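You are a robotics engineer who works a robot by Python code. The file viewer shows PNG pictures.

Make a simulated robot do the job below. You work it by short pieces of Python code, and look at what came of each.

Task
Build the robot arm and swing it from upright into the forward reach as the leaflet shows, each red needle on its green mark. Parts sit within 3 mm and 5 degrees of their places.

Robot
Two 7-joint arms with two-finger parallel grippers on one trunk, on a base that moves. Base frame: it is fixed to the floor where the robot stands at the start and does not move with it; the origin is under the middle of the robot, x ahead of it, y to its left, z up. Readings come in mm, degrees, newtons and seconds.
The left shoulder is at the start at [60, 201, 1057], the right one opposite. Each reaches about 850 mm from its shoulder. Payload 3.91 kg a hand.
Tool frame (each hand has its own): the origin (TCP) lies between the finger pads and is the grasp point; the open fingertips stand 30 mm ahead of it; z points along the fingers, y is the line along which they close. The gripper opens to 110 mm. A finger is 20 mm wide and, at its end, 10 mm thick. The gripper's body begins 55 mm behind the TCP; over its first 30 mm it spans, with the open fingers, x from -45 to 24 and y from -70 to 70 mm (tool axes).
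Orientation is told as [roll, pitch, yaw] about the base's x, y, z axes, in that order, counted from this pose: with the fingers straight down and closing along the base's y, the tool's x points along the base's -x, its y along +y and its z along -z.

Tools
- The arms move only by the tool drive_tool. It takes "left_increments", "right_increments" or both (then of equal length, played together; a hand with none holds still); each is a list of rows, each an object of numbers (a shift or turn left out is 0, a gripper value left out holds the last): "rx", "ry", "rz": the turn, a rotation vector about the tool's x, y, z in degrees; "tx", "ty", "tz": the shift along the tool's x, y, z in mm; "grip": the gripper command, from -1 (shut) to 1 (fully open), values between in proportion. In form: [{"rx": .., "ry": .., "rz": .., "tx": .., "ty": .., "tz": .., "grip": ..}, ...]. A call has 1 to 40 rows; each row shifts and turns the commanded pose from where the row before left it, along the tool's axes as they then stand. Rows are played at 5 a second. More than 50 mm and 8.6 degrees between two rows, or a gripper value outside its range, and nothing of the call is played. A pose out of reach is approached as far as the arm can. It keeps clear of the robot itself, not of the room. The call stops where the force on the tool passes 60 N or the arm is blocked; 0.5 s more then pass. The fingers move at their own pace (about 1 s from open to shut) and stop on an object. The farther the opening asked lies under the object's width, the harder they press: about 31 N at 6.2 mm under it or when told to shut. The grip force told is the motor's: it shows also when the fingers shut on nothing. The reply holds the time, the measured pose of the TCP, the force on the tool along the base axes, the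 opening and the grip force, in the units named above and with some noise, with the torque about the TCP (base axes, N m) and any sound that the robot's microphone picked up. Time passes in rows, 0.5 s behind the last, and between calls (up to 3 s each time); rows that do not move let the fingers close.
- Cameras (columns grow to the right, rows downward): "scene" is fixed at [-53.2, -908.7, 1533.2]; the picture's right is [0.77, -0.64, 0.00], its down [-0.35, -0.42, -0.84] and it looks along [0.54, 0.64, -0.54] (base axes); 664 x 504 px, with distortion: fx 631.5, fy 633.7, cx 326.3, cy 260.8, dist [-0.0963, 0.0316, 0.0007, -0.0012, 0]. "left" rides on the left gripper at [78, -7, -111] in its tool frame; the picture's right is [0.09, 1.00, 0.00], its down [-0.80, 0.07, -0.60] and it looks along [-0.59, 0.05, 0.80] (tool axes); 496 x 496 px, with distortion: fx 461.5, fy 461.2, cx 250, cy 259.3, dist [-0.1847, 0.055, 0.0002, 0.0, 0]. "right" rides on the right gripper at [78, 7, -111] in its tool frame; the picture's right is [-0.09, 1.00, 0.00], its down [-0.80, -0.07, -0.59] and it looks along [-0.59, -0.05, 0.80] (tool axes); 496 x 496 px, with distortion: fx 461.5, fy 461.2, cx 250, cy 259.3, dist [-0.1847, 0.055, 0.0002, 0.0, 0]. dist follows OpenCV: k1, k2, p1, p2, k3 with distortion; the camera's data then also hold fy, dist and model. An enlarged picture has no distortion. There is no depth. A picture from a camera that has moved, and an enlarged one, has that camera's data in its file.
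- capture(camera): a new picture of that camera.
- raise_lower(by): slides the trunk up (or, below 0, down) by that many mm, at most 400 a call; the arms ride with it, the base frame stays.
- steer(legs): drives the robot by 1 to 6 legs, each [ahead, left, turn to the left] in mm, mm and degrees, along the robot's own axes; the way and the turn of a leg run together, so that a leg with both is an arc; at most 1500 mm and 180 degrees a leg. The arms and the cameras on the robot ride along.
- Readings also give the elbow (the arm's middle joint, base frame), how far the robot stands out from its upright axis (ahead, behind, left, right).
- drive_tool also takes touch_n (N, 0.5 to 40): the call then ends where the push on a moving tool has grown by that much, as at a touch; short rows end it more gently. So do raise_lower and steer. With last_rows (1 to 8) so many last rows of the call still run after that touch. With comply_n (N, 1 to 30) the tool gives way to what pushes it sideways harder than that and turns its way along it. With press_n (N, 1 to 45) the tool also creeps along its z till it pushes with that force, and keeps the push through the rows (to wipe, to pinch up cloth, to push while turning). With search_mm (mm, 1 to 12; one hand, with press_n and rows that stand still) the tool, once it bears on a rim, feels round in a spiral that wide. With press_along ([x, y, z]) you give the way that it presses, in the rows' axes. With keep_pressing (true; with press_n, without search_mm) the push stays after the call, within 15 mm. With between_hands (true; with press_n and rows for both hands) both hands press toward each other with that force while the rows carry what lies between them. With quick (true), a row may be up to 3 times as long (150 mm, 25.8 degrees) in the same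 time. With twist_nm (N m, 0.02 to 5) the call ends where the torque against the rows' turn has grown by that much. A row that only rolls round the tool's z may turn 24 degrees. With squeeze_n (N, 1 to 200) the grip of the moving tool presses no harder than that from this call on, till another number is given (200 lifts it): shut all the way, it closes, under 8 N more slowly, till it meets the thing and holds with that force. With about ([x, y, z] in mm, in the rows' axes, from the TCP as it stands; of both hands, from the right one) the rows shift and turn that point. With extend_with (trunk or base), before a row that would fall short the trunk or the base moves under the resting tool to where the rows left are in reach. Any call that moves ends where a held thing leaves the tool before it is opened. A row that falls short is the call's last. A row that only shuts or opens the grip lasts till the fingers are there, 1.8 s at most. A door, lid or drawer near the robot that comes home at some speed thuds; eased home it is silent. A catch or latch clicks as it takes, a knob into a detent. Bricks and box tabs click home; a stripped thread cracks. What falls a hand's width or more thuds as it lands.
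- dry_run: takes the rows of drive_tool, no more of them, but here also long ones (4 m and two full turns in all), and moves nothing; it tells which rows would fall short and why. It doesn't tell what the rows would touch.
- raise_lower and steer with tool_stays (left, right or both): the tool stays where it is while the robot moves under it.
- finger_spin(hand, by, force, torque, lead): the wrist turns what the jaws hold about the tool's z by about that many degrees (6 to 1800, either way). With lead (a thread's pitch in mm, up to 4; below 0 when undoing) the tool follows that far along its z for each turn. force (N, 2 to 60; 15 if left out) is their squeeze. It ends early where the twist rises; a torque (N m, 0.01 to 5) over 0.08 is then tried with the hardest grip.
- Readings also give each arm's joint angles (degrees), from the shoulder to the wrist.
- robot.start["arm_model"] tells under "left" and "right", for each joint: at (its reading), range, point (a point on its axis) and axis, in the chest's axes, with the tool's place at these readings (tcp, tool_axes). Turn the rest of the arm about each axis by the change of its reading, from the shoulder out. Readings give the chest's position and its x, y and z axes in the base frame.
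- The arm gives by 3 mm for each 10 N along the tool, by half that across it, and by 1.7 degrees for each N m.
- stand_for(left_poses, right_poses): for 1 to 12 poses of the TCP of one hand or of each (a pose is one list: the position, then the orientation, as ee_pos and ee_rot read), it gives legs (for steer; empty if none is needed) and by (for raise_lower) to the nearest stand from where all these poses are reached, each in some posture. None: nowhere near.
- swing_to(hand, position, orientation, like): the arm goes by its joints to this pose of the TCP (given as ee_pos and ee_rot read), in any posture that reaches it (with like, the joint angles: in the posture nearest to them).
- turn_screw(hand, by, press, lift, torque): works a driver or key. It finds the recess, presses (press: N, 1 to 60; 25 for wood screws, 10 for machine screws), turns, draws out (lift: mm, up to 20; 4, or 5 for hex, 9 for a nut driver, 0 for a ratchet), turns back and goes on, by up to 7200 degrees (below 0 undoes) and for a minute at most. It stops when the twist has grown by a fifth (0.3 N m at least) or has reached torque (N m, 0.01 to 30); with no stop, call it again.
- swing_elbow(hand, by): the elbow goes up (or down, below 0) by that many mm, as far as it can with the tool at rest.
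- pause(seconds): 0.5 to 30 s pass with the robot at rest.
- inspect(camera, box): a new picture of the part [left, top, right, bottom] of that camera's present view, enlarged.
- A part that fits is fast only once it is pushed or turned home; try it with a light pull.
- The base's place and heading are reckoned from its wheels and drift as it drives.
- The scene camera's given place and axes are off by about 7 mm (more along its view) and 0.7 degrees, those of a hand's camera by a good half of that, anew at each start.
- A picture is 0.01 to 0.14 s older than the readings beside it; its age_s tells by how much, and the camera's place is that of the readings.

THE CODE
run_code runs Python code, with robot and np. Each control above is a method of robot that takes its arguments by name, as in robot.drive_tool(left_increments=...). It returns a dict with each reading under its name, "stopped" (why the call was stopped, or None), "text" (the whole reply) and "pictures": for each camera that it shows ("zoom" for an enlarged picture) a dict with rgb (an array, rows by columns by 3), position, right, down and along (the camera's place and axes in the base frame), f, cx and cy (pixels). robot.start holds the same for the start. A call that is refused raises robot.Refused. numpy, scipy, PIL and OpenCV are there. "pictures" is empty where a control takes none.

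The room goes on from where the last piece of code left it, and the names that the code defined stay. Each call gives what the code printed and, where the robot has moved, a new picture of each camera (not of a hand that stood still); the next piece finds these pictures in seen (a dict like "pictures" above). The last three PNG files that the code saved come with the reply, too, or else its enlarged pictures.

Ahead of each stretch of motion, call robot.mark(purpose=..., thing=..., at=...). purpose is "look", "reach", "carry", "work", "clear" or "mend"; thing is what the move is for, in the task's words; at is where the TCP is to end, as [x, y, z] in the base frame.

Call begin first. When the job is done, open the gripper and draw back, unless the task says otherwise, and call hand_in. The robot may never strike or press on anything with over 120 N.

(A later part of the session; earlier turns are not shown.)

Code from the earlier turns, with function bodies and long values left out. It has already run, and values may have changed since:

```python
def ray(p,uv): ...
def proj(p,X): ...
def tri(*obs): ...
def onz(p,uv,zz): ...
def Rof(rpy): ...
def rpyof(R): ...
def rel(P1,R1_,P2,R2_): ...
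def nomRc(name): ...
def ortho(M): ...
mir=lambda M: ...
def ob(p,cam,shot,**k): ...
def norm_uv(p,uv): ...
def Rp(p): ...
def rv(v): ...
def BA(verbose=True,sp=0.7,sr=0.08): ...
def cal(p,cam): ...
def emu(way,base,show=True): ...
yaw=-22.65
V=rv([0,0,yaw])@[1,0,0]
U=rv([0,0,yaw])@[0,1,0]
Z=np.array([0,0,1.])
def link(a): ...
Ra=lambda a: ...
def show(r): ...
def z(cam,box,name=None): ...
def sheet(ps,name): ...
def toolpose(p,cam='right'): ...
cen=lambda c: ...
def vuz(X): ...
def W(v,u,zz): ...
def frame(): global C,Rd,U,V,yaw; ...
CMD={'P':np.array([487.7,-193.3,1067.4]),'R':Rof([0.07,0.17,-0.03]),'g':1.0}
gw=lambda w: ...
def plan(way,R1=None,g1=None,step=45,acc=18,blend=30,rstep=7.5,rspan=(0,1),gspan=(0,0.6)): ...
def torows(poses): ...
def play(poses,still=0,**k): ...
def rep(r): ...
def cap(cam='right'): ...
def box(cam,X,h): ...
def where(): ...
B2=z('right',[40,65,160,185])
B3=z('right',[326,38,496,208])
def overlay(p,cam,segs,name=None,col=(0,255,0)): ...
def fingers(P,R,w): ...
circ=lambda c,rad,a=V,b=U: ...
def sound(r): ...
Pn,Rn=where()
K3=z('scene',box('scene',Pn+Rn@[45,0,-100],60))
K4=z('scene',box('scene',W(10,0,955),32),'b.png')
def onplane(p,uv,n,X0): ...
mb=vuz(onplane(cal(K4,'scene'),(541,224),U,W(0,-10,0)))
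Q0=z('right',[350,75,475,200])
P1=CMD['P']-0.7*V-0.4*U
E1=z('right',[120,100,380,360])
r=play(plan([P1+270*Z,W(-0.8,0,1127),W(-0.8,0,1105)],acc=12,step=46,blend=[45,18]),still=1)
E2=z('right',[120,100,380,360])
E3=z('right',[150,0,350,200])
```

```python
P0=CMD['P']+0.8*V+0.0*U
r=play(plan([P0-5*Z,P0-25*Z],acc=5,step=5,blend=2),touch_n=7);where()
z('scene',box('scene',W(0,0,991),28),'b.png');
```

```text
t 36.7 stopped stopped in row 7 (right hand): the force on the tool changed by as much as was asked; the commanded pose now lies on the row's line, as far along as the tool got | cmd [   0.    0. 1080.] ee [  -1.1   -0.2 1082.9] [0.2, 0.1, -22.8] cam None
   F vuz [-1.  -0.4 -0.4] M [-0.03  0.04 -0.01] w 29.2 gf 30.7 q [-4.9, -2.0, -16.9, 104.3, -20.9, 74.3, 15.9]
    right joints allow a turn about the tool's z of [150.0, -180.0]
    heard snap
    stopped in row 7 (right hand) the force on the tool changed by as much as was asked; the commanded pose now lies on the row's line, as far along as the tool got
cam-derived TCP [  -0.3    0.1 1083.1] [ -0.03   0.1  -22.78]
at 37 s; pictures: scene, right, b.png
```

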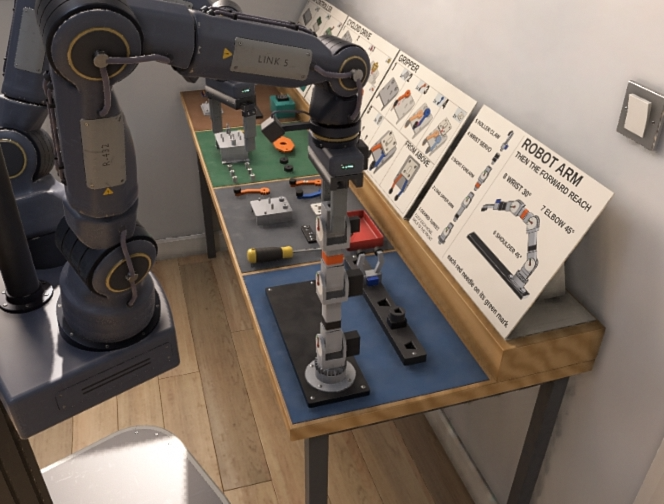

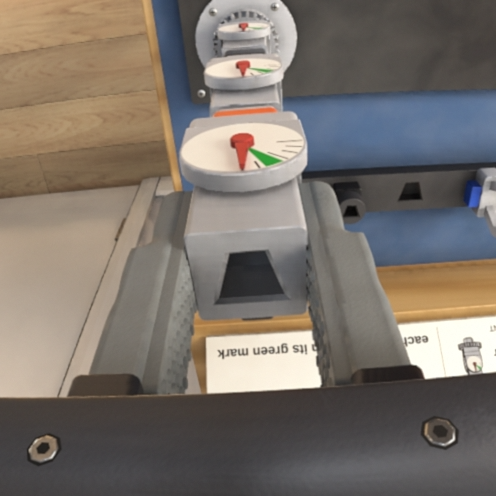

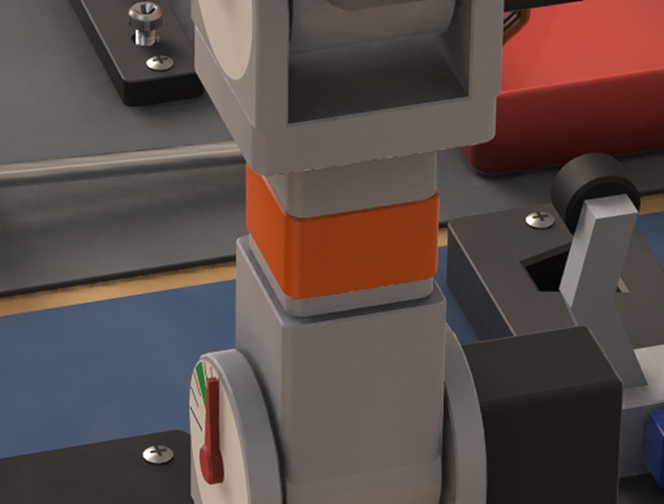

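```python
def presspull(thing,at):
    robot.mark(purpose='work',thing=thing,at=at.round().tolist())
    r=robot.drive_tool(right_increments=[{'tz':2.7},{'tz':1.8}]);rep(r)
    f=r['right_contact_force'][2];up=(f+6.)*0.33
    r=robot.drive_tool(right_increments=[{'tz':-up*.6},{'tz':-up*.4},{}]);rep(r);where();print('net up',up-4.5);return up-4.5
nu=presspull('short forearm',W(0,0,1083))
CMD['P'][2]=1082.4+nu
def boxs(v0,v1,u0,u1,z0,z1):
    c=[(v0,u0),(v1,u0),(v1,u1),(v0,u1),(v0,u0)]
    return [[W(a,b,zz) for a,b in c] for zz in (z0,z1)]+[[W(a,b,z0),W(a,b,z1)] for a,b in c]
sv=boxs(147.2,173.2,76.8,102.8,760,778)+[circ(W(160.2,89.8,792),13)]
cl=boxs(138,182,228,250,760,780)+boxs(148,172,216,228,764,776)
K6=z('scene',box('scene',W(160,90,775),22));K7=z('scene',box('scene',W(160,239,792),24))
sheet([overlay(B2,'right',sv),overlay(Q0,'right',sv),overlay(B3,'right',cl)],'a.png')
sheet([overlay(K6,'scene',sv),overlay(K7,'scene',cl)],'b.png')
```

```text
t 37.3 stopped None | cmd [   0.    0. 1080.] ee [  -1.1    0.1 1082.8] [0.1, 0.1, -22.8] cam None
   F vuz [-2.2 -0.9 12.5] M [-0.04  0.23  0.01] w 29.2 gf 30.9 q [-4.8, -1.8, -16.9, 104.2, -20.9, 74.2, 15.8]
    right joints allow a turn about the tool's z of [150.0, -180.0]
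t 38.1 stopped None | cmd [   0.    0. 1080.] ee [  -1.    -0.  1082.9] [0.2, 0.1, -22.8] cam None
   F vuz [-0.9  0.1 -3.5] M [-0.03  0.05 -0.02] w 29.2 gf 31.3 q [-4.8, -2.0, -16.8, 104.2, -20.9, 74.4, 15.9]
    right joints allow a turn about the tool's z of [150.0, -180.0]
cam-derived TCP [  -0.3    0.2 1083.1] [ -0.05   0.12 -22.8 ]
net up 1.6050000000000004
at 38 s; pictures: scene, a.png, b.png
```

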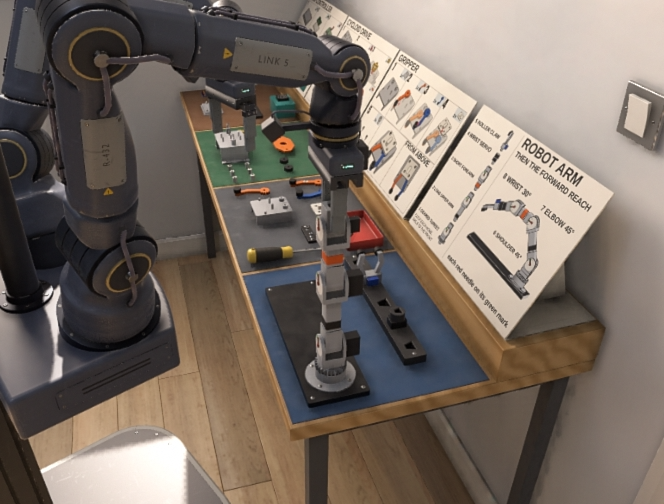

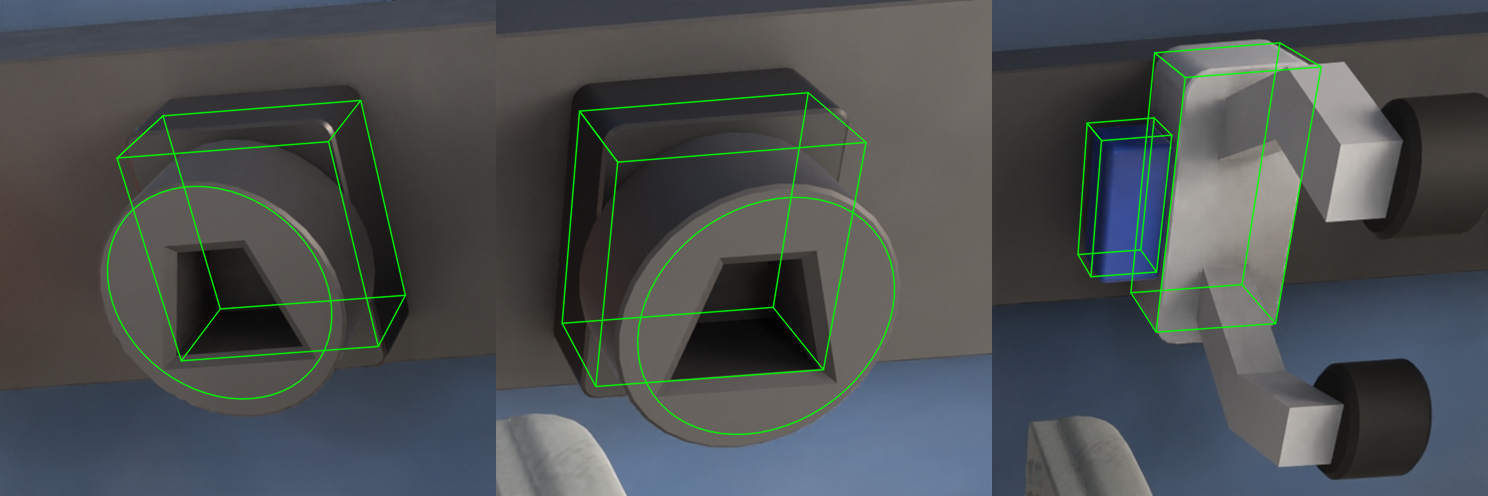

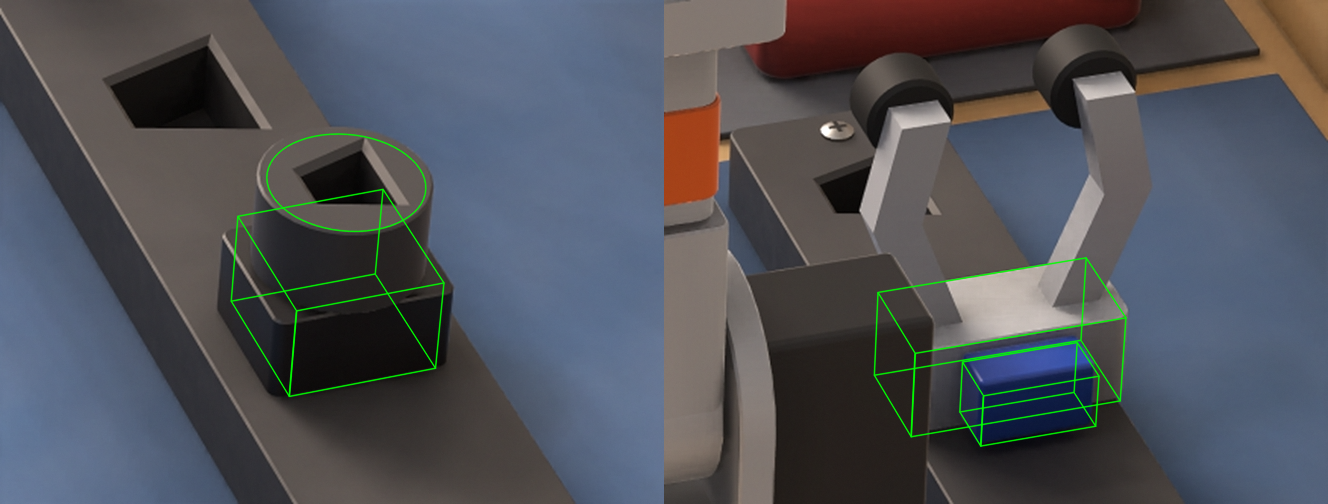

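```python
robot.mark(purpose='clear',thing='short forearm',at=W(0,0,1083).round().tolist())
r=play([(CMD['P']-1.2*Z,CMD['R'],gw(58))]*2)
robot.mark(purpose='reach',thing='wrist servo',at=W(160,89.3,793).round().tolist())
Rq=rv([0,0,-90])@CMD['R']
ps=plan([W(0,0,1142),W(159.7,89.3,1135),W(159.7,89.3,798)],Rq,acc=14,step=47,blend=[35,75],rspan=(0.08,0.85))
print(len(ps),robot.dry_run(right_increments=torows(ps))['text'])
r=play(ps,still=1);Pn,Rn=where()
E0=z('right',[120,100,380,360],'a.png');K6=z('scene',box('scene',W(160,90,780),28),'b.png');
```

```text
t 38.9 stopped None | cmd [   0.     0.  1082.8] ee [  -0.7   -0.  1084.3] [-0.1, -0.4, -22.8] cam None
   F vuz [ 0.7  0.2 -0.9] M [ 0.03  0.   -0.02] w 58.4 gf 0.1 q [-4.9, -2.2, -16.7, 104.6, -21.3, 73.9, 16.2]
    right joints allow a turn about the tool's z of [150.0, -180.0]
19 every row is in reach
t 43.3 stopped None | cmd [159.7  89.3 798. ] ee [158.2  89.7 799.6] [0.1, 0.2, -112.8] cam None
   F vuz [-0.2 -0.2 -0.4] M [ 0.02 -0.01  0.  ] w 58.4 gf 0.0 q [1.7, 53.6, -24.5, 82.7, 0.5, 40.4, 96.5]
    right joints allow a turn about the tool's z of [110.0, -310.0]
cam-derived TCP [159.7  89.2 798.8] [   0.09    0.11 -112.7 ]
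at 43 s; pictures: scene, right, a.png, b.png
```

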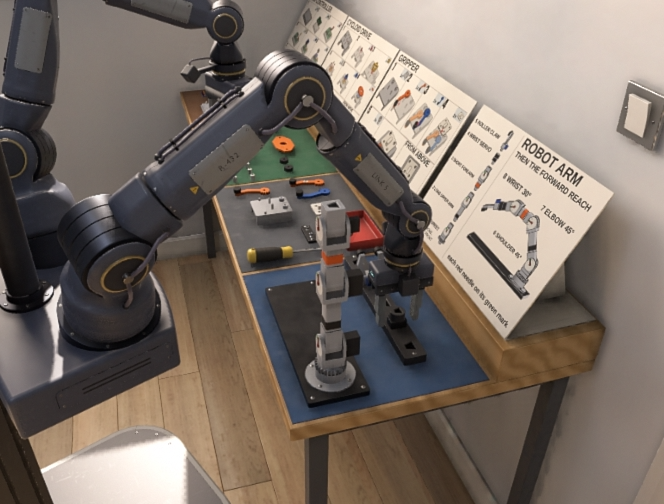

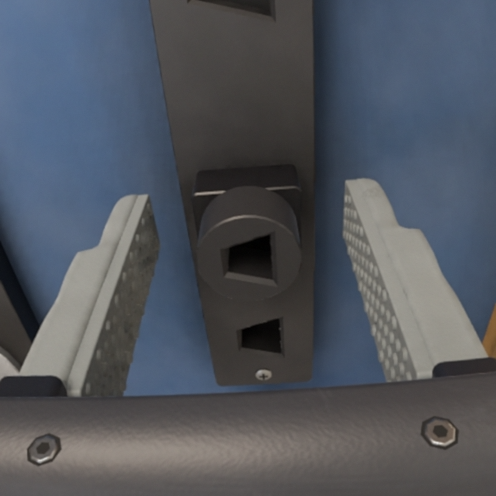

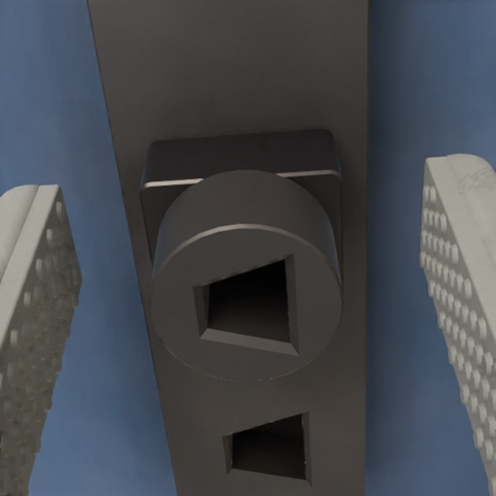

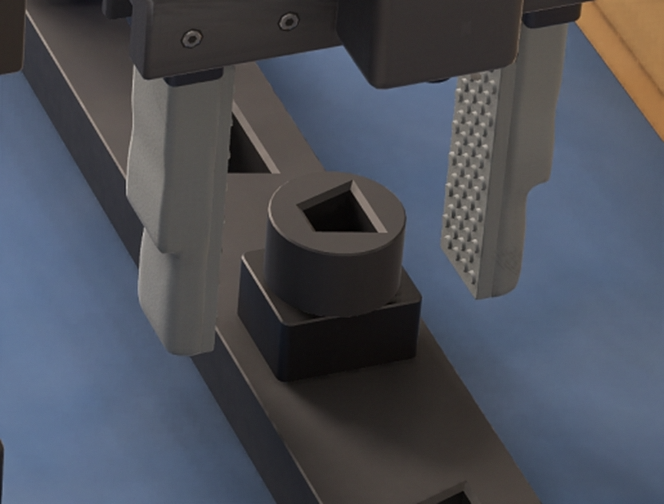

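```python
ob(E0,'right',6,w1=(199,338),w2=(193,287),w3=(294,254),w4=(299,355));ob(seen['right'],'right',6,rR=(263.5,375.5))
ob(Q0,'right',5,w1=(721-496,257),w2=(817-496,251),w3=(837-496,383),w4=(658-496,394))
ob(K6,'scene',0,w1=(314,231),w2=(297,205),w3=(353,179),w4=(388,233))
PT,SD=BA()
for c in ['s','t','u','g','w','cd']: print(c,vuz(cen(c)),SD[c[0]+'1'])
print('servo top in tool',Rn.T@(cen('w')-Pn))
overlay(K6,'scene',fingers(Pn,Rn,58.4),'a.png');
```

```text
scene [-2.379 11.492  7.625 -0.509 -0.012 -0.539] +- [3.075 3.241 2.822 0.133 0.148 0.16 ]
right [-0.969 -6.102 16.899  0.005  0.558 -0.403] +- [0.381 1.222 1.625 0.128 0.135 0.097]
left [ 6.013  2.003  0.753  0.095 -0.384 -0.237] +- [0.851 1.322 1.648 0.225 0.265 0.132]
finger [28.581  9.401] epoch [ 1.732  0.14  -0.063] rms 0.577669039874634
('left', 0) [ 0.044 -0.207 -0.002 -0.02   0.    -0.017]
('right', 0) [-0.011  0.21  -0.082 -0.004 -0.018  0.02 ]
('right', 1) [-0.103 -0.238  0.088  0.006  0.02   0.026]
('right', 2) [-1.145 -0.145  0.543 -0.008  0.029 -0.037]
('right', 3) [ 0.669 -0.927 -0.268 -0.021 -0.01  -0.006]
('right', 4) [-0.186  0.157  0.17   0.005  0.004  0.005]
('right', 5) [ 0.125  0.339  0.038  0.012 -0.004  0.004]
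('right', 6) [ 0.483  0.778 -0.389  0.009 -0.01  -0.   ]
big ('right', 1, 't4', (179, 396)) [-2.112  0.977]
big ('right', 0, 'w3', (398, 282)) [0.55  2.029]
big ('right', 0, 'w4', (341, 267)) [-2.058  2.014]
fing res [-0.487 -0.448 -0.225  2.429  1.024  0.226  0.297 -1.737  0.11   0.561 -0.172 -0.362 -0.093  0.05   0.318 -0.213  1.471 -0.784  0.88  -0.817 -2.187  0.44
 -1.006  2.277]
s [ -0.139  -0.332 776.428] [0.532 0.596 2.193]
t [159.768 159.241 845.675] [0.581 0.437 2.131]
u [160.121 314.106 885.442] [1.232 0.8   2.268]
g [159.895  24.397 857.909] [0.646 0.556 2.125]
w [159.909  89.16  793.021] [0.494 0.475 2.121]
cd [159.704 238.189 828.703] [0.794 0.544 2.258]
servo top in tool [-0.083  0.176  5.818]
at 43 s; pictures: a.png
```

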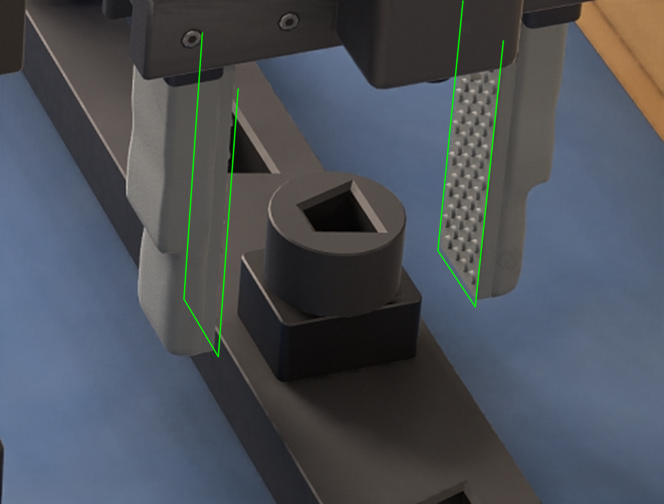

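```python
P1=CMD['P']-0.7*U-5.5*Z
r=play([(P1,CMD['R'],gw(44)),(P1,CMD['R'],-1)],still=1);where()
E1=z('right',[120,100,380,360])
assert 27<r['right_grip_width']<35 and r['stopped'] is None
robot.mark(purpose='carry',thing='wrist servo',at=W(0,0,1118).round().tolist())
r=play(plan([P1+368*Z,W(0,0,1160),W(0,0,1138)],acc=12,step=47,blend=[75,18]),still=1);where()
E2=z('right',[120,100,380,360]);E3=z('right',[150,60,350,260]);sheet([E1,E2,E3],'a.png');K2=z('scene',box('scene',W(0,0,1092),28),'b.png');
```

```text
t 44.4 stopped None | cmd [159.7  88.6 792.5] ee [158.3  88.6 792.8] [0.1, 0.2, -112.8] cam None
   F vuz [-0.1  0.5 -0.7] M [-0.01 -0.02  0.02] w 31.0 gf 31.1 q [2.0, 54.2, -24.4, 82.7, 0.6, 39.7, 96.4]
    right_mean force [0.31, -0.29, -0.11]
    right joints allow a turn about the tool's z of [110.0, -310.0]
cam-derived TCP [159.4  89.7 794. ] [   0.17    0.08 -112.67]
t 48.0 stopped None | cmd [   0.    0. 1138.] ee [  -0.7    0.1 1138.9] [0.1, 0.1, -112.8] cam None
   F vuz [ 0.4  0.4 -0.5] M [-0.01 -0.01 -0.02] w 31.0 gf 30.9 q [-24.4, -4.6, -30.8, 96.5, -22.4, 85.3, 107.7]
    right joints allow a turn about the tool's z of [60.0, -280.0]
cam-derived TCP [  -1.2   -0.9 1138.4] [   0.05    0.05 -112.76]
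at 48 s; pictures: scene, right, a.png, b.png
```

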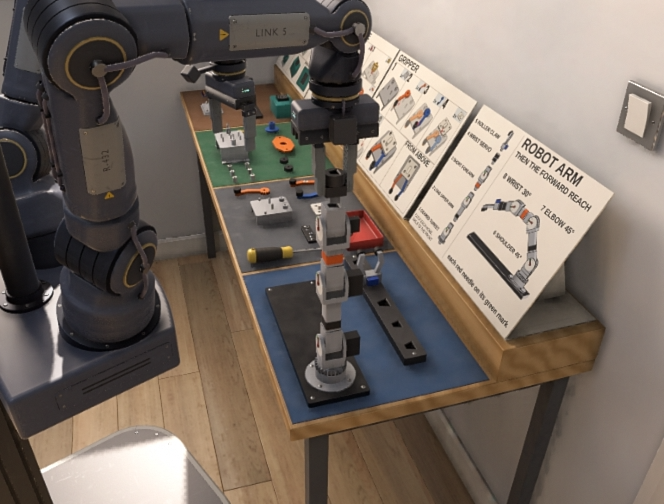

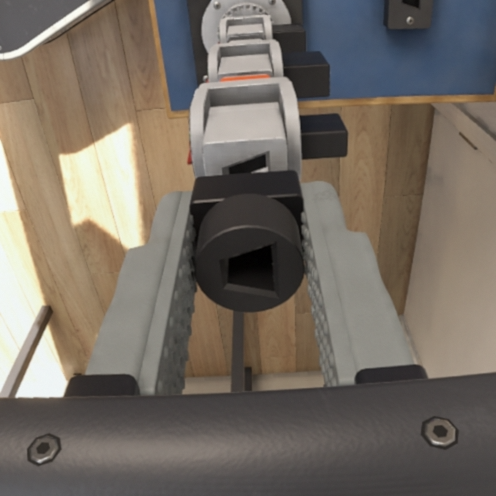

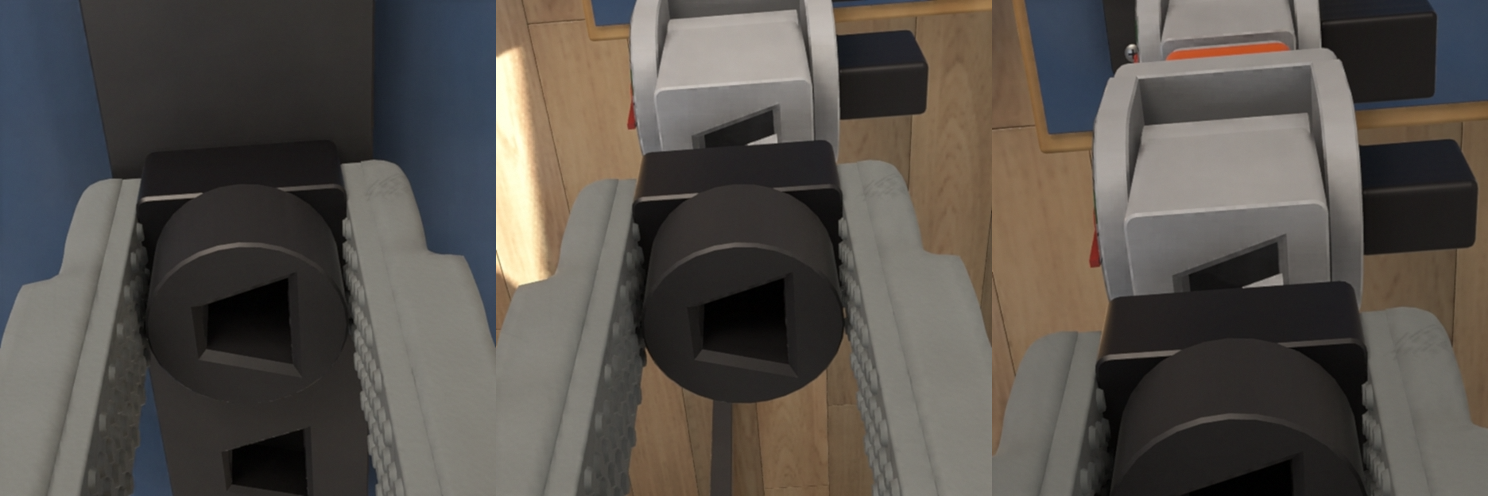

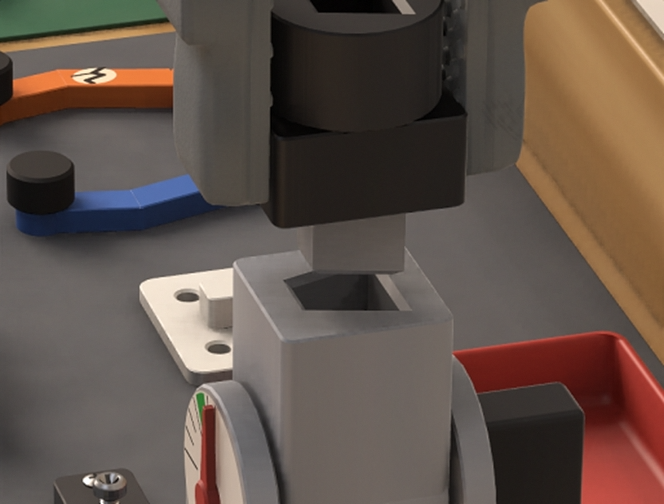

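```python
q2,q3,k2=cal(E2,'right'),cal(E3,'right'),cal(K2,'scene')
def T2(a,ua,b,ub): X,e=tri((a,ua),(b,ub));return vuz(X),e
print('g2',*T2(q3,(1173-992,274),k2,(284,280)),'nom',vuz(PT['g2'])-vuz(cen('g')))
print('F2',*T2(q3,(1127-992,215),k2,(233,259)),'nom',vuz(PT['F2'])-vuz(cen('g')))
print('w1',*T2(q2,(693-496,361),k2,(317,13)),'nom',vuz(PT['w1'])-vuz(cen('w')))
print('w4',*T2(q2,(798-496,377),k2,(415,14)),'nom',vuz(PT['w4'])-vuz(cen('w')))
for zz in (1085,1086):
    print('blk',vuz(onz(q3,(1126-992,216),zz)),vuz(onz(q3,(1327-992,204),zz)),'sock',vuz(onz(q3,(1173-992,274),zz)),vuz(onz(q3,(1286-992,235),zz)))
for zz in (1137.5,1138.5):
    print('servo',np.mean([vuz(onz(q2,uv,zz)) for uv in [(197,361),(191,307),(297,273),(302,377)]],0))
```

```text
g2 [  -8.876    4.483 1086.792] [1.05, 1.05] nom [-8.481  5.135  0.019]
F2 [ -14.468   13.842 1086.71 ] [0.84, 0.84] nom [-15.122  14.18    0.407]
w1 [  -7.497   -6.606 1138.934] [1.2, 1.2] nom [-7.393 -4.667  0.022]
w4 [   7.26   -11.035 1138.737] [0.99, 0.99] nom [ 7.225 -9.374 -0.014]
blk [ -15.66    13.267 1085.   ] [  12.617   12.826 1085.   ] sock [ -10.056    3.964 1085.   ] [   6.661    8.686 1085.   ]
blk [ -15.525   13.666 1086.   ] [  12.561   13.227 1086.   ] sock [  -9.959    4.425 1086.   ] [   6.644    9.116 1086.   ]
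servo [  -1.169   -2.436 1137.5  ]
servo [  -1.112   -1.652 1138.5  ]
at 48 s; pictures: none, as the robot has not moved
```

```python
P0=CMD['P']-0.1*V+0.9*U
r=play(plan([P0-3*Z,P0-23*Z],acc=5,step=5,blend=1),touch_n=7);where()
z('scene',box('scene',W(0,0,1092),28),'b.png');
```

```text
t 50.0 stopped stopped in row 6 (right hand): the force on the tool changed by as much as was asked; the commanded pose now lies on the row's line, as far along as the tool got | cmd [  -0.1    0.9 1115. ] ee [  -0.9    0.1 1118.4] [0.2, -0.1, -112.6] cam None
   F vuz [-0.9 -0.2 -0.2] M [-0.1   0.    0.04] w 31.0 gf 31.2 q [-23.5, -4.0, -31.3, 99.5, -22.3, 81.6, 107.7]
    right joints allow a turn about the tool's z of [60.0, -280.0]
    heard snap
    stopped in row 6 (right hand) the force on the tool changed by as much as was asked; the commanded pose now lies on the row's line, as far along as the tool got
cam-derived TCP [  -1.9    1.6 1118.6] [   0.1    -0.06 -112.68]
at 50 s; pictures: scene, right, b.png
```

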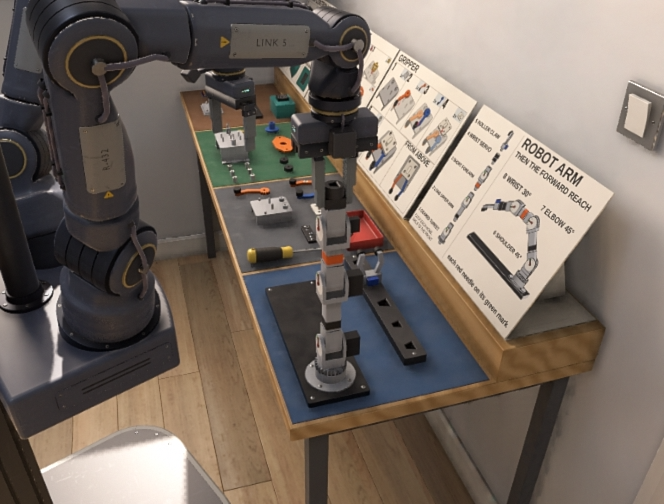

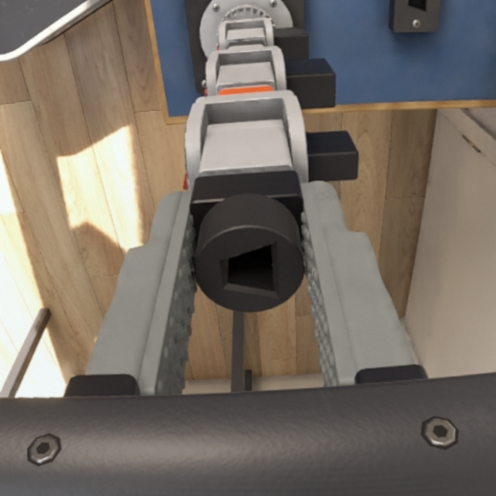

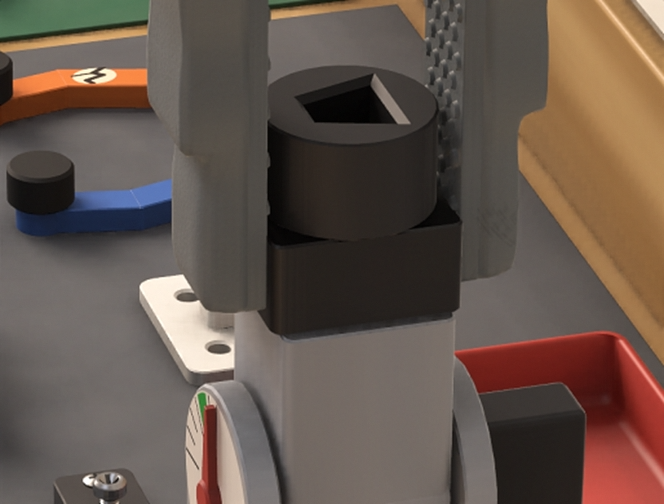

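```python
nu=presspull('wrist servo',W(0,0,1118))
CMD['P'][2]=1118.0+nu
k7=cal(K7,'scene');uc=238.3
for n,uv,du in [('knee+',(1152-664,188),-4),('knee-',(873-664,232),-4),('knee-',(859-664,211),4),('top+',(1135-664,92),-4),('top-',(901-664,129),-4),('rol+ out',(1136-664,72),6),('rol+ in',(1036-664,75),6),('rol- out',(853-664,105),6),('rol- in',(953-664,100),6),('base',(1127-664,313),-10)]:
    print(n,vuz(onplane(k7,uv,U,W(0,uc+du,0)))-[159.7,uc,0])
sheet([K7],'a.png')
```

```text
t 50.5 stopped None | cmd [  -0.1    0.9 1115. ] ee [  -0.8    0.4 1118.4] [0.2, -0.1, -112.6] cam None
   F vuz [-1.8 -1.9 13.5] M [-0.17  0.15  0.04] w 31.0 gf 30.9 q [-23.4, -3.8, -31.4, 99.4, -22.3, 81.5, 107.6]
    right joints allow a turn about the tool's z of [60.0, -280.0]
t 51.3 stopped None | cmd [  -0.1    0.9 1115. ] ee [  -1.1    0.4 1118.4] [0.2, -0.1, -112.6] cam None
   F vuz [ 0.2  0.2 -3.9] M [-0.12  0.01 -0.01] w 31.0 gf 30.3 q [-23.5, -4.2, -31.1, 99.6, -22.5, 81.7, 107.9]
    right joints allow a turn about the tool's z of [60.0, -280.0]
cam-derived TCP [  -2.2    1.8 1118.5] [   0.14   -0.1  -112.68]
net up 1.9350000000000005
knee+ [ 28.916  -4.    805.095]
knee- [-28.932  -4.    805.54 ]
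knee- [-29.01    4.    805.331]
top+ [ 23.945  -4.    828.283]
top- [-24.096  -4.    828.415]
rol+ out [ 28.161   6.    826.029]
rol+ in [  7.202   6.    829.047]
rol- out [-30.387   6.    828.85 ]
rol- in [ -9.796   6.    826.317]
base [ 22.843 -10.    780.534]
at 51 s; pictures: scene, a.png
```

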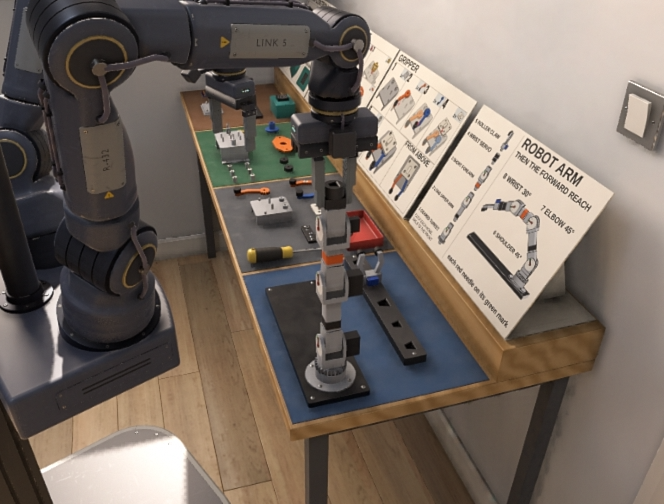

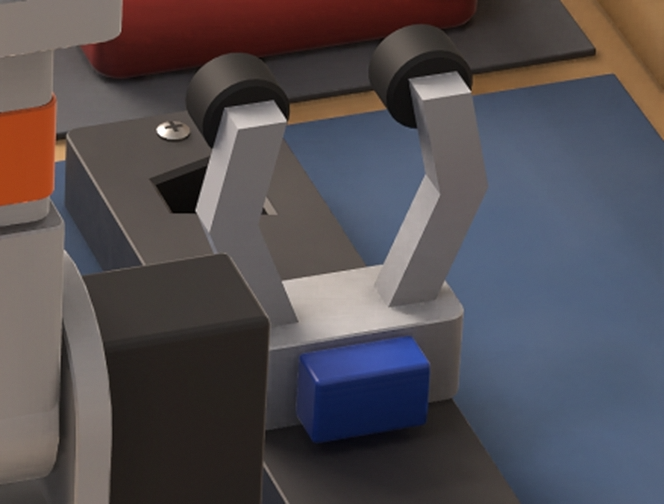

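```python
robot.mark(purpose='clear',thing='wrist servo',at=W(0,1,1118).round().tolist())
r=play([(CMD['P']-1.3*Z,CMD['R'],gw(82))]*2)
robot.mark(purpose='reach',thing='roller claw',at=W(159.7,239.3,815).round().tolist())
ps=plan([W(0,0.9,1180),W(75,112,1150),W(159.6,239.3,930),W(159.6,239.3,815)],acc=14,step=47,blend=[32,65,55])
r=play(ps,still=1);Pn,Rn=where()
E0=z('right',[90,70,410,390],'a.png');K6=z('scene',box('scene',W(160,239,800),28),'b.png');
```

```text
t 52.3 stopped None | cmd [  -0.1    0.9 1118.6] ee [  -1.     0.9 1121.1] [0.1, -0.2, -112.6] cam None
   F vuz [-0.4 -0.1  0.2] M [ 0.02 -0.    0.  ] w 82.1 gf 0.0 q [-23.4, -3.8, -31.2, 99.2, -22.3, 81.8, 107.6]
    right joints allow a turn about the tool's z of [60.0, -280.0]
t 56.1 stopped None | cmd [159.6 239.3 815. ] ee [158.2 240.4 816.4] [0.1, -0.2, -112.6] cam None
   F vuz [-0.7  0.6  0.5] M [ 0.01  0.01 -0.01] w 82.1 gf 0.1 q [-11.5, 61.5, -21.6, 71.8, -1.9, 48.8, 114.7]
    right joints allow a turn about the tool's z of [90.0, -320.0]
cam-derived TCP [159.5 239.5 816.9] [   0.06   -0.22 -112.68]
at 56 s; pictures: scene, right, a.png, b.png
```

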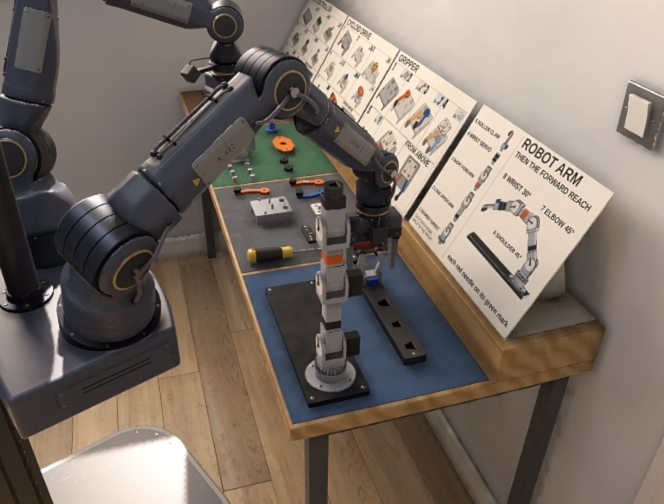

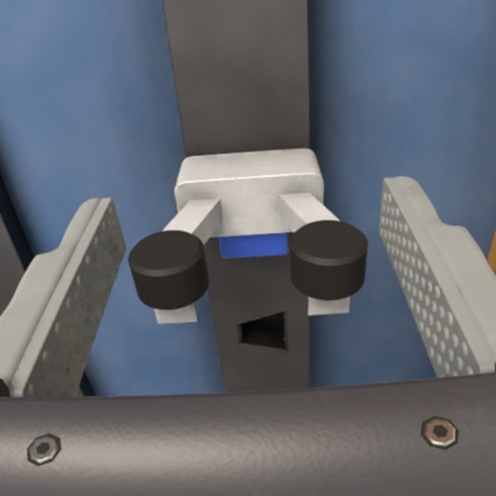

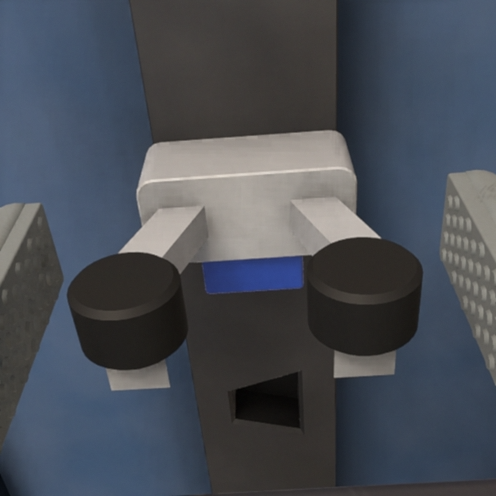

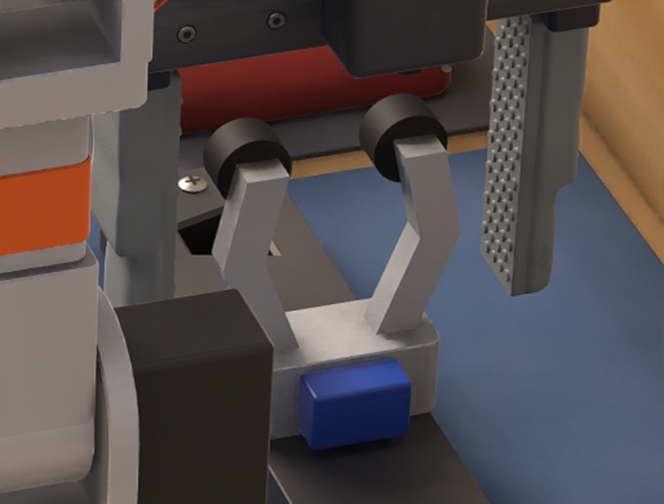

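```python
P1=CMD['P'].copy()
r=play([(P1,CMD['R'],-1)],still=1);where()
E1=z('right',[90,70,410,390])
assert 52<r['right_grip_width']<61 and r['stopped'] is None
robot.mark(purpose='carry',thing='roller claw',at=W(0,2,1173).round().tolist())
ps=plan([P1+150*Z,W(85,128,1200),W(0,2.2,1216),W(0,2.2,1192.5)],acc=12,step=47,blend=[90,70,19])
print(robot.dry_run(right_increments=torows(ps))['text'])
r=play(ps,still=1);where()
E2=z('right',[90,70,410,390]);E3=z('right',[165,60,335,230]);sheet([E1,E2,E3],'a.png');K2=z('scene',box('scene',W(0,0,1128),30),'b.png');
```

```text
t 57.3 stopped None | cmd [159.6 239.3 815. ] ee [157.9 240.6 816.9] [-0.2, -0.2, -112.6] cam None
   F vuz [ 1.5 -0.7  2.3] M [-0.06 -0.    0.  ] w 57.0 gf 30.8 q [-11.5, 61.4, -21.5, 71.7, -1.9, 48.9, 114.6]
    right_mean force [0.06, -0.44, 0.68]
    right joints allow a turn about the tool's z of [90.0, -320.0]
cam-derived TCP [159.2 239.8 817.4] [  -0.03   -0.2  -112.64]
every row is in reach
t 61.0 stopped None | cmd [   0.     2.2 1192.5] ee [  -2.4    1.6 1193.7] [-0.2, -0.1, -112.6] cam None
   F vuz [-0.3 -0.3  0. ] M [0.01 0.05 0.  ] w 57.0 gf 30.7 q [-27.6, -4.4, -29.6, 87.2, -22.4, 95.6, 108.3]
    right joints allow a turn about the tool's z of [60.0, -280.0]
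cam-derived TCP [  -1.1    3.1 1192.6] [  -0.19   -0.08 -112.77]
at 61 s; pictures: scene, right, a.png, b.png
```

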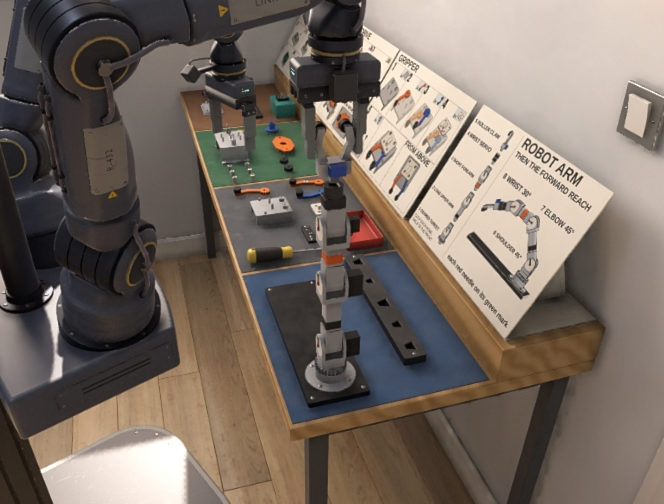

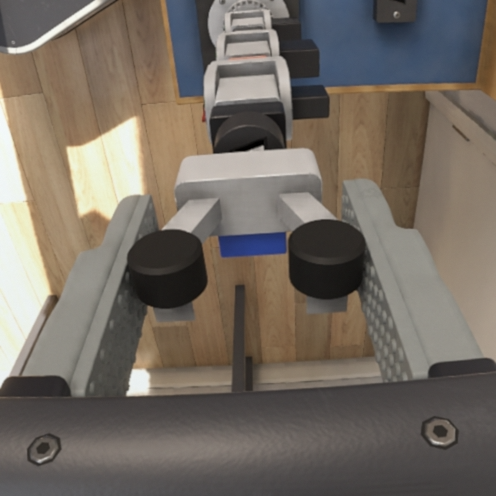

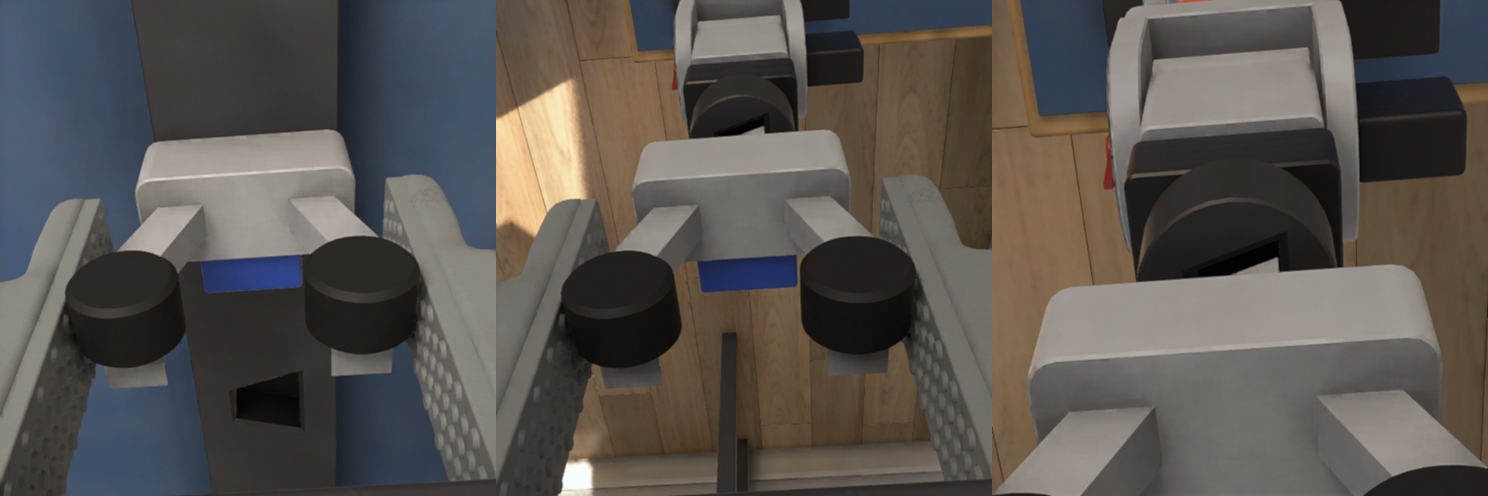

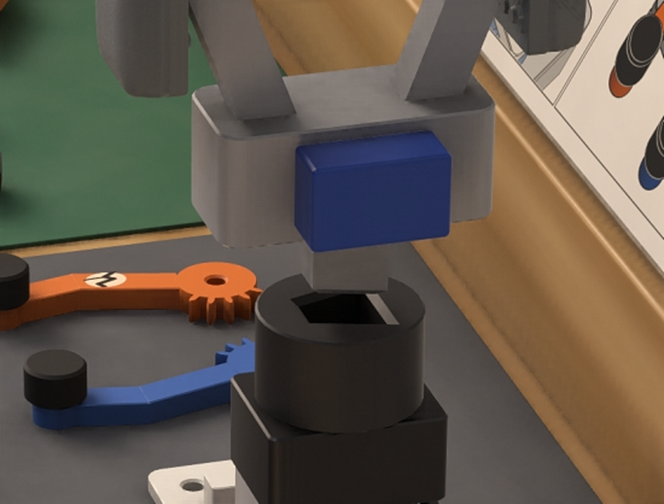

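```python
q2,q3,k2=cal(E2,'right'),cal(E3,'right'),cal(K2,'scene')
print('w2',*T2(q3,(1185-992,266),k2,(291,298)),'nom',vuz(PT['w2'])-vuz(cen('w')))
print('w3 nom',vuz(PT['w3'])-vuz(cen('w')))
for zz in (1117.5,1118.5):
    print('sock',vuz(onz(q3,(1185-992,266),zz)),vuz(onz(q3,(1287-992,232),zz)),'cyl edge',vuz(onz(q3,(1233-992,200),zz)))
    print('claw roots',vuz(onz(q3,(1155-992,407),zz+40)),vuz(onz(q3,(1316-992,396),zz+40)),'base edge',vuz(onz(q3,(1235-992,349),zz+40)))
print('scene: sock',vuz(onz(k2,(307,322),1118.5)),vuz(onz(k2,(399,324),1118.5)),'roots',vuz(onz(k2,(296,113),1158.5)),vuz(onz(k2,(410,100),1158.5)))
```

```text
w2 [  -7.214    5.848 1118.97 ] [0.92, 0.92] nom [-7.275  4.833  0.002]
w3 nom [ 7.443  9.208 -0.009]
sock [  -8.212    5.505 1117.5  ] [   6.198    9.324 1117.5  ] cyl edge [  -0.812   14.347 1117.5  ]
claw roots [ -10.264    5.628 1157.5  ] [   8.095    5.641 1157.5  ] base edge [  -0.6     12.184 1157.5  ]
sock [  -8.135    5.923 1118.5  ] [   6.19    9.72 1118.5 ] cyl edge [  -0.779   14.713 1118.5  ]
claw roots [ -10.148    6.176 1158.5  ] [   8.07     6.189 1158.5  ] base edge [  -0.558   12.681 1158.5  ]
scene: sock [  -6.073   -2.813 1118.5  ] [   8.589   -7.792 1118.5  ] roots [  -9.417   -6.122 1158.5  ] [  10.105   -6.364 1158.5  ]
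at 61 s; pictures: none, as the robot has not moved
```

```python
P0=CMD['P']-1.3*U
r=play(plan([P0-2.5*Z,P0-23*Z],acc=5,step=5,blend=1),touch_n=7);where()
z('scene',box('scene',W(0,0,1128),30),'b.png');
```

```text
t 62.8 stopped stopped in row 6 (right hand): the force on the tool changed by as much as was asked; the commanded pose now lies on the row's line, as far along as the tool got | cmd [   0.     0.9 1169.5] ee [  -1.5    1.2 1176.7] [0.0, -0.2, -112.7] cam None
   F vuz [-1.  -0.3  0.4] M [-0.05  0.14  0.02] w 57.0 gf 31.1 q [-26.9, -4.7, -30.0, 90.2, -22.5, 92.5, 108.4]
    right joints allow a turn about the tool's z of [60.0, -280.0]
    heard snap
    stopped in row 6 (right hand) the force on the tool changed by as much as was asked; the commanded pose now lies on the row's line, as far along as the tool got
cam-derived TCP [  -1.9    1.1 1176.5] [   0.01   -0.18 -112.65]
at 63 s; pictures: scene, right, b.png
```

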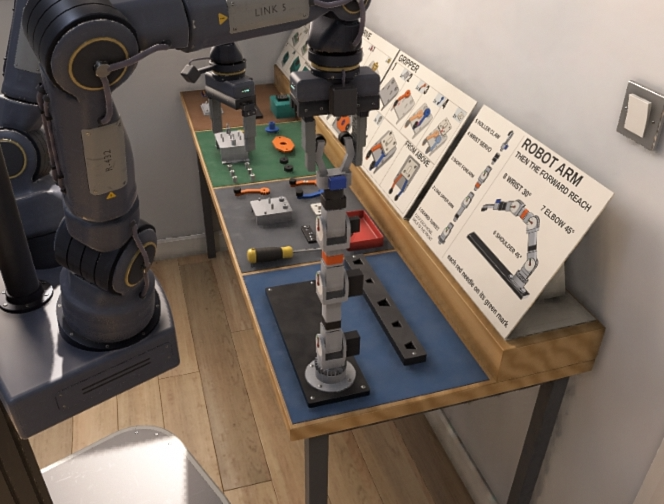

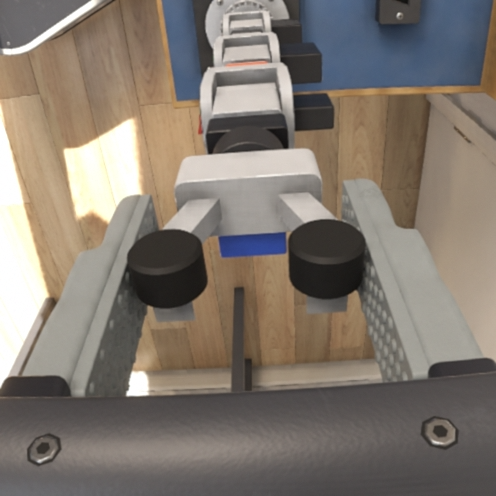

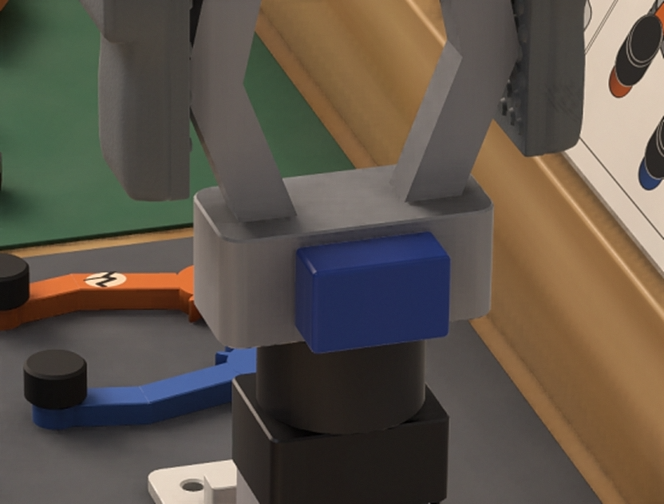

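```python
nu=presspull('roller claw',W(0,1,1175))
CMD['P'][2]=1175.5+nu
K8=z('scene',box('scene',W(0,0,1128),30),'b.png')
piv=W(0,0,825.5);LU,LF=126,98
def link(a): return np.sin(np.radians(a))*U+np.cos(np.radians(a))*Z
el=piv+LU*link(45);wr=el+LF*link(90)
Rf=np.c_[-Z,U,V];Ra=lambda a: rv(-a*V)@Rf
def emu(way,d,dz=0):
    P,R=CMD['P'],CMD['R'];rows=[]
    for p,o in way:
        p2=np.array(p,float)-[d[0],d[1],dz];rows.append(rel(P,R,p2,o));P,R=p2,o
    return robot.dry_run(right_increments=rows)['text']
wayA=[(piv+80*link(0)-V*75,Rf),(piv+80*link(0)-V*10,Rf),(piv+80*link(45)-V*10,Ra(45)),(piv+80*link(45)-V*65,Ra(45)),(el+55*link(45)-V*65,Ra(45)),(el+55*link(45)-V*10,Ra(45)),(el+55*link(90)-V*10,Ra(90)),(el+55*link(90)-V*65,Ra(90)),(wr+50*link(90)-V*65,Ra(90)),(wr+50*link(90)-V*10,Ra(90)),(wr+50*link(120)-V*10,Ra(120)),(wr+50*link(120)-V*110,Ra(120))]
for d in [(-120,0),(-150,60),(-180,75),(-200,0),(-200,120),(-250,100)]:
    print(d,emu([(CMD['P']+55*Z+[d[0],d[1],0],CMD['R'])]+wayA,d))
```

```text
t 63.4 stopped None | cmd [   0.     0.9 1169.5] ee [  -1.4    1.5 1176.7] [0.0, -0.2, -112.7] cam None
   F vuz [-1.   0.1 10.3] M [-0.08  0.18 -0.03] w 57.0 gf 30.8 q [-26.8, -4.5, -30.0, 90.2, -22.5, 92.3, 108.3]
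    right joints allow a turn about the tool's z of [60.0, -280.0]
t 64.1 stopped None | cmd [   0.     0.9 1169.5] ee [  -1.1    1.2 1176.7] [-0.1, -0.1, -112.7] cam None
   F vuz [-1.6  0.9 -3.8] M [0.01 0.18 0.  ] w 57.0 gf 30.9 q [-26.7, -4.6, -29.9, 90.1, -22.4, 92.5, 108.3]
    right joints allow a turn about the tool's z of [60.0, -280.0]
cam-derived TCP [  -1.4    1.1 1176.5] [  -0.06   -0.12 -112.64]
net up 0.8790000000000004
(-120, 0) right hand would fall short: row 2, 3, 4 (row 2: joint 5, 7 at its end (1 is at the shoulder); short by 43.0 mm and 16.0 degrees; another posture of the arm reaches the last pose; with extend_with the robot looks for a place from which the rows are in reach)
(-150, 60) right hand would fall short: row 2, 3, 4 (row 2: joint 5, 7 at its end (1 is at the shoulder); short by 63.0 mm and 23.0 degrees; another posture of the arm reaches the last pose; with extend_with the robot looks for a place from which the rows are in reach)
(-180, 75) right hand would fall short: row 2, 3, 4 (row 2: joint 5, 7 at its end (1 is at the shoulder); short by 65.0 mm and 23.0 degrees; another posture of the arm reaches the last pose; with extend_with the robot looks for a place from which the rows are in reach)
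(-200, 0) right hand would fall short: row 2, 3, 4 (row 2: joint 5, 7 at its end (1 is at the shoulder); short by 30.0 mm and 11.0 degrees; another posture of the arm reaches the last pose; with extend_with the robot looks for a place from which the rows are in reach)
(-200, 120) right hand would fall short: row 2, 3, 4 (row 2: joint 5, 7 at its end (1 is at the shoulder); short by 78.0 mm and 26.0 degrees; another posture of the arm reaches the last pose; with extend_with the robot looks for a place from which the rows are in reach)
(-250, 100) right hand would fall short: row 2, 3, 4 (row 2: joint 5, 7 at its end (1 is at the shoulder); short by 68.0 mm and 21.0 degrees; another posture of the arm reaches the last pose; with extend_with the robot looks for a place from which the rows are in reach)
at 64 s; pictures: scene, b.png
```

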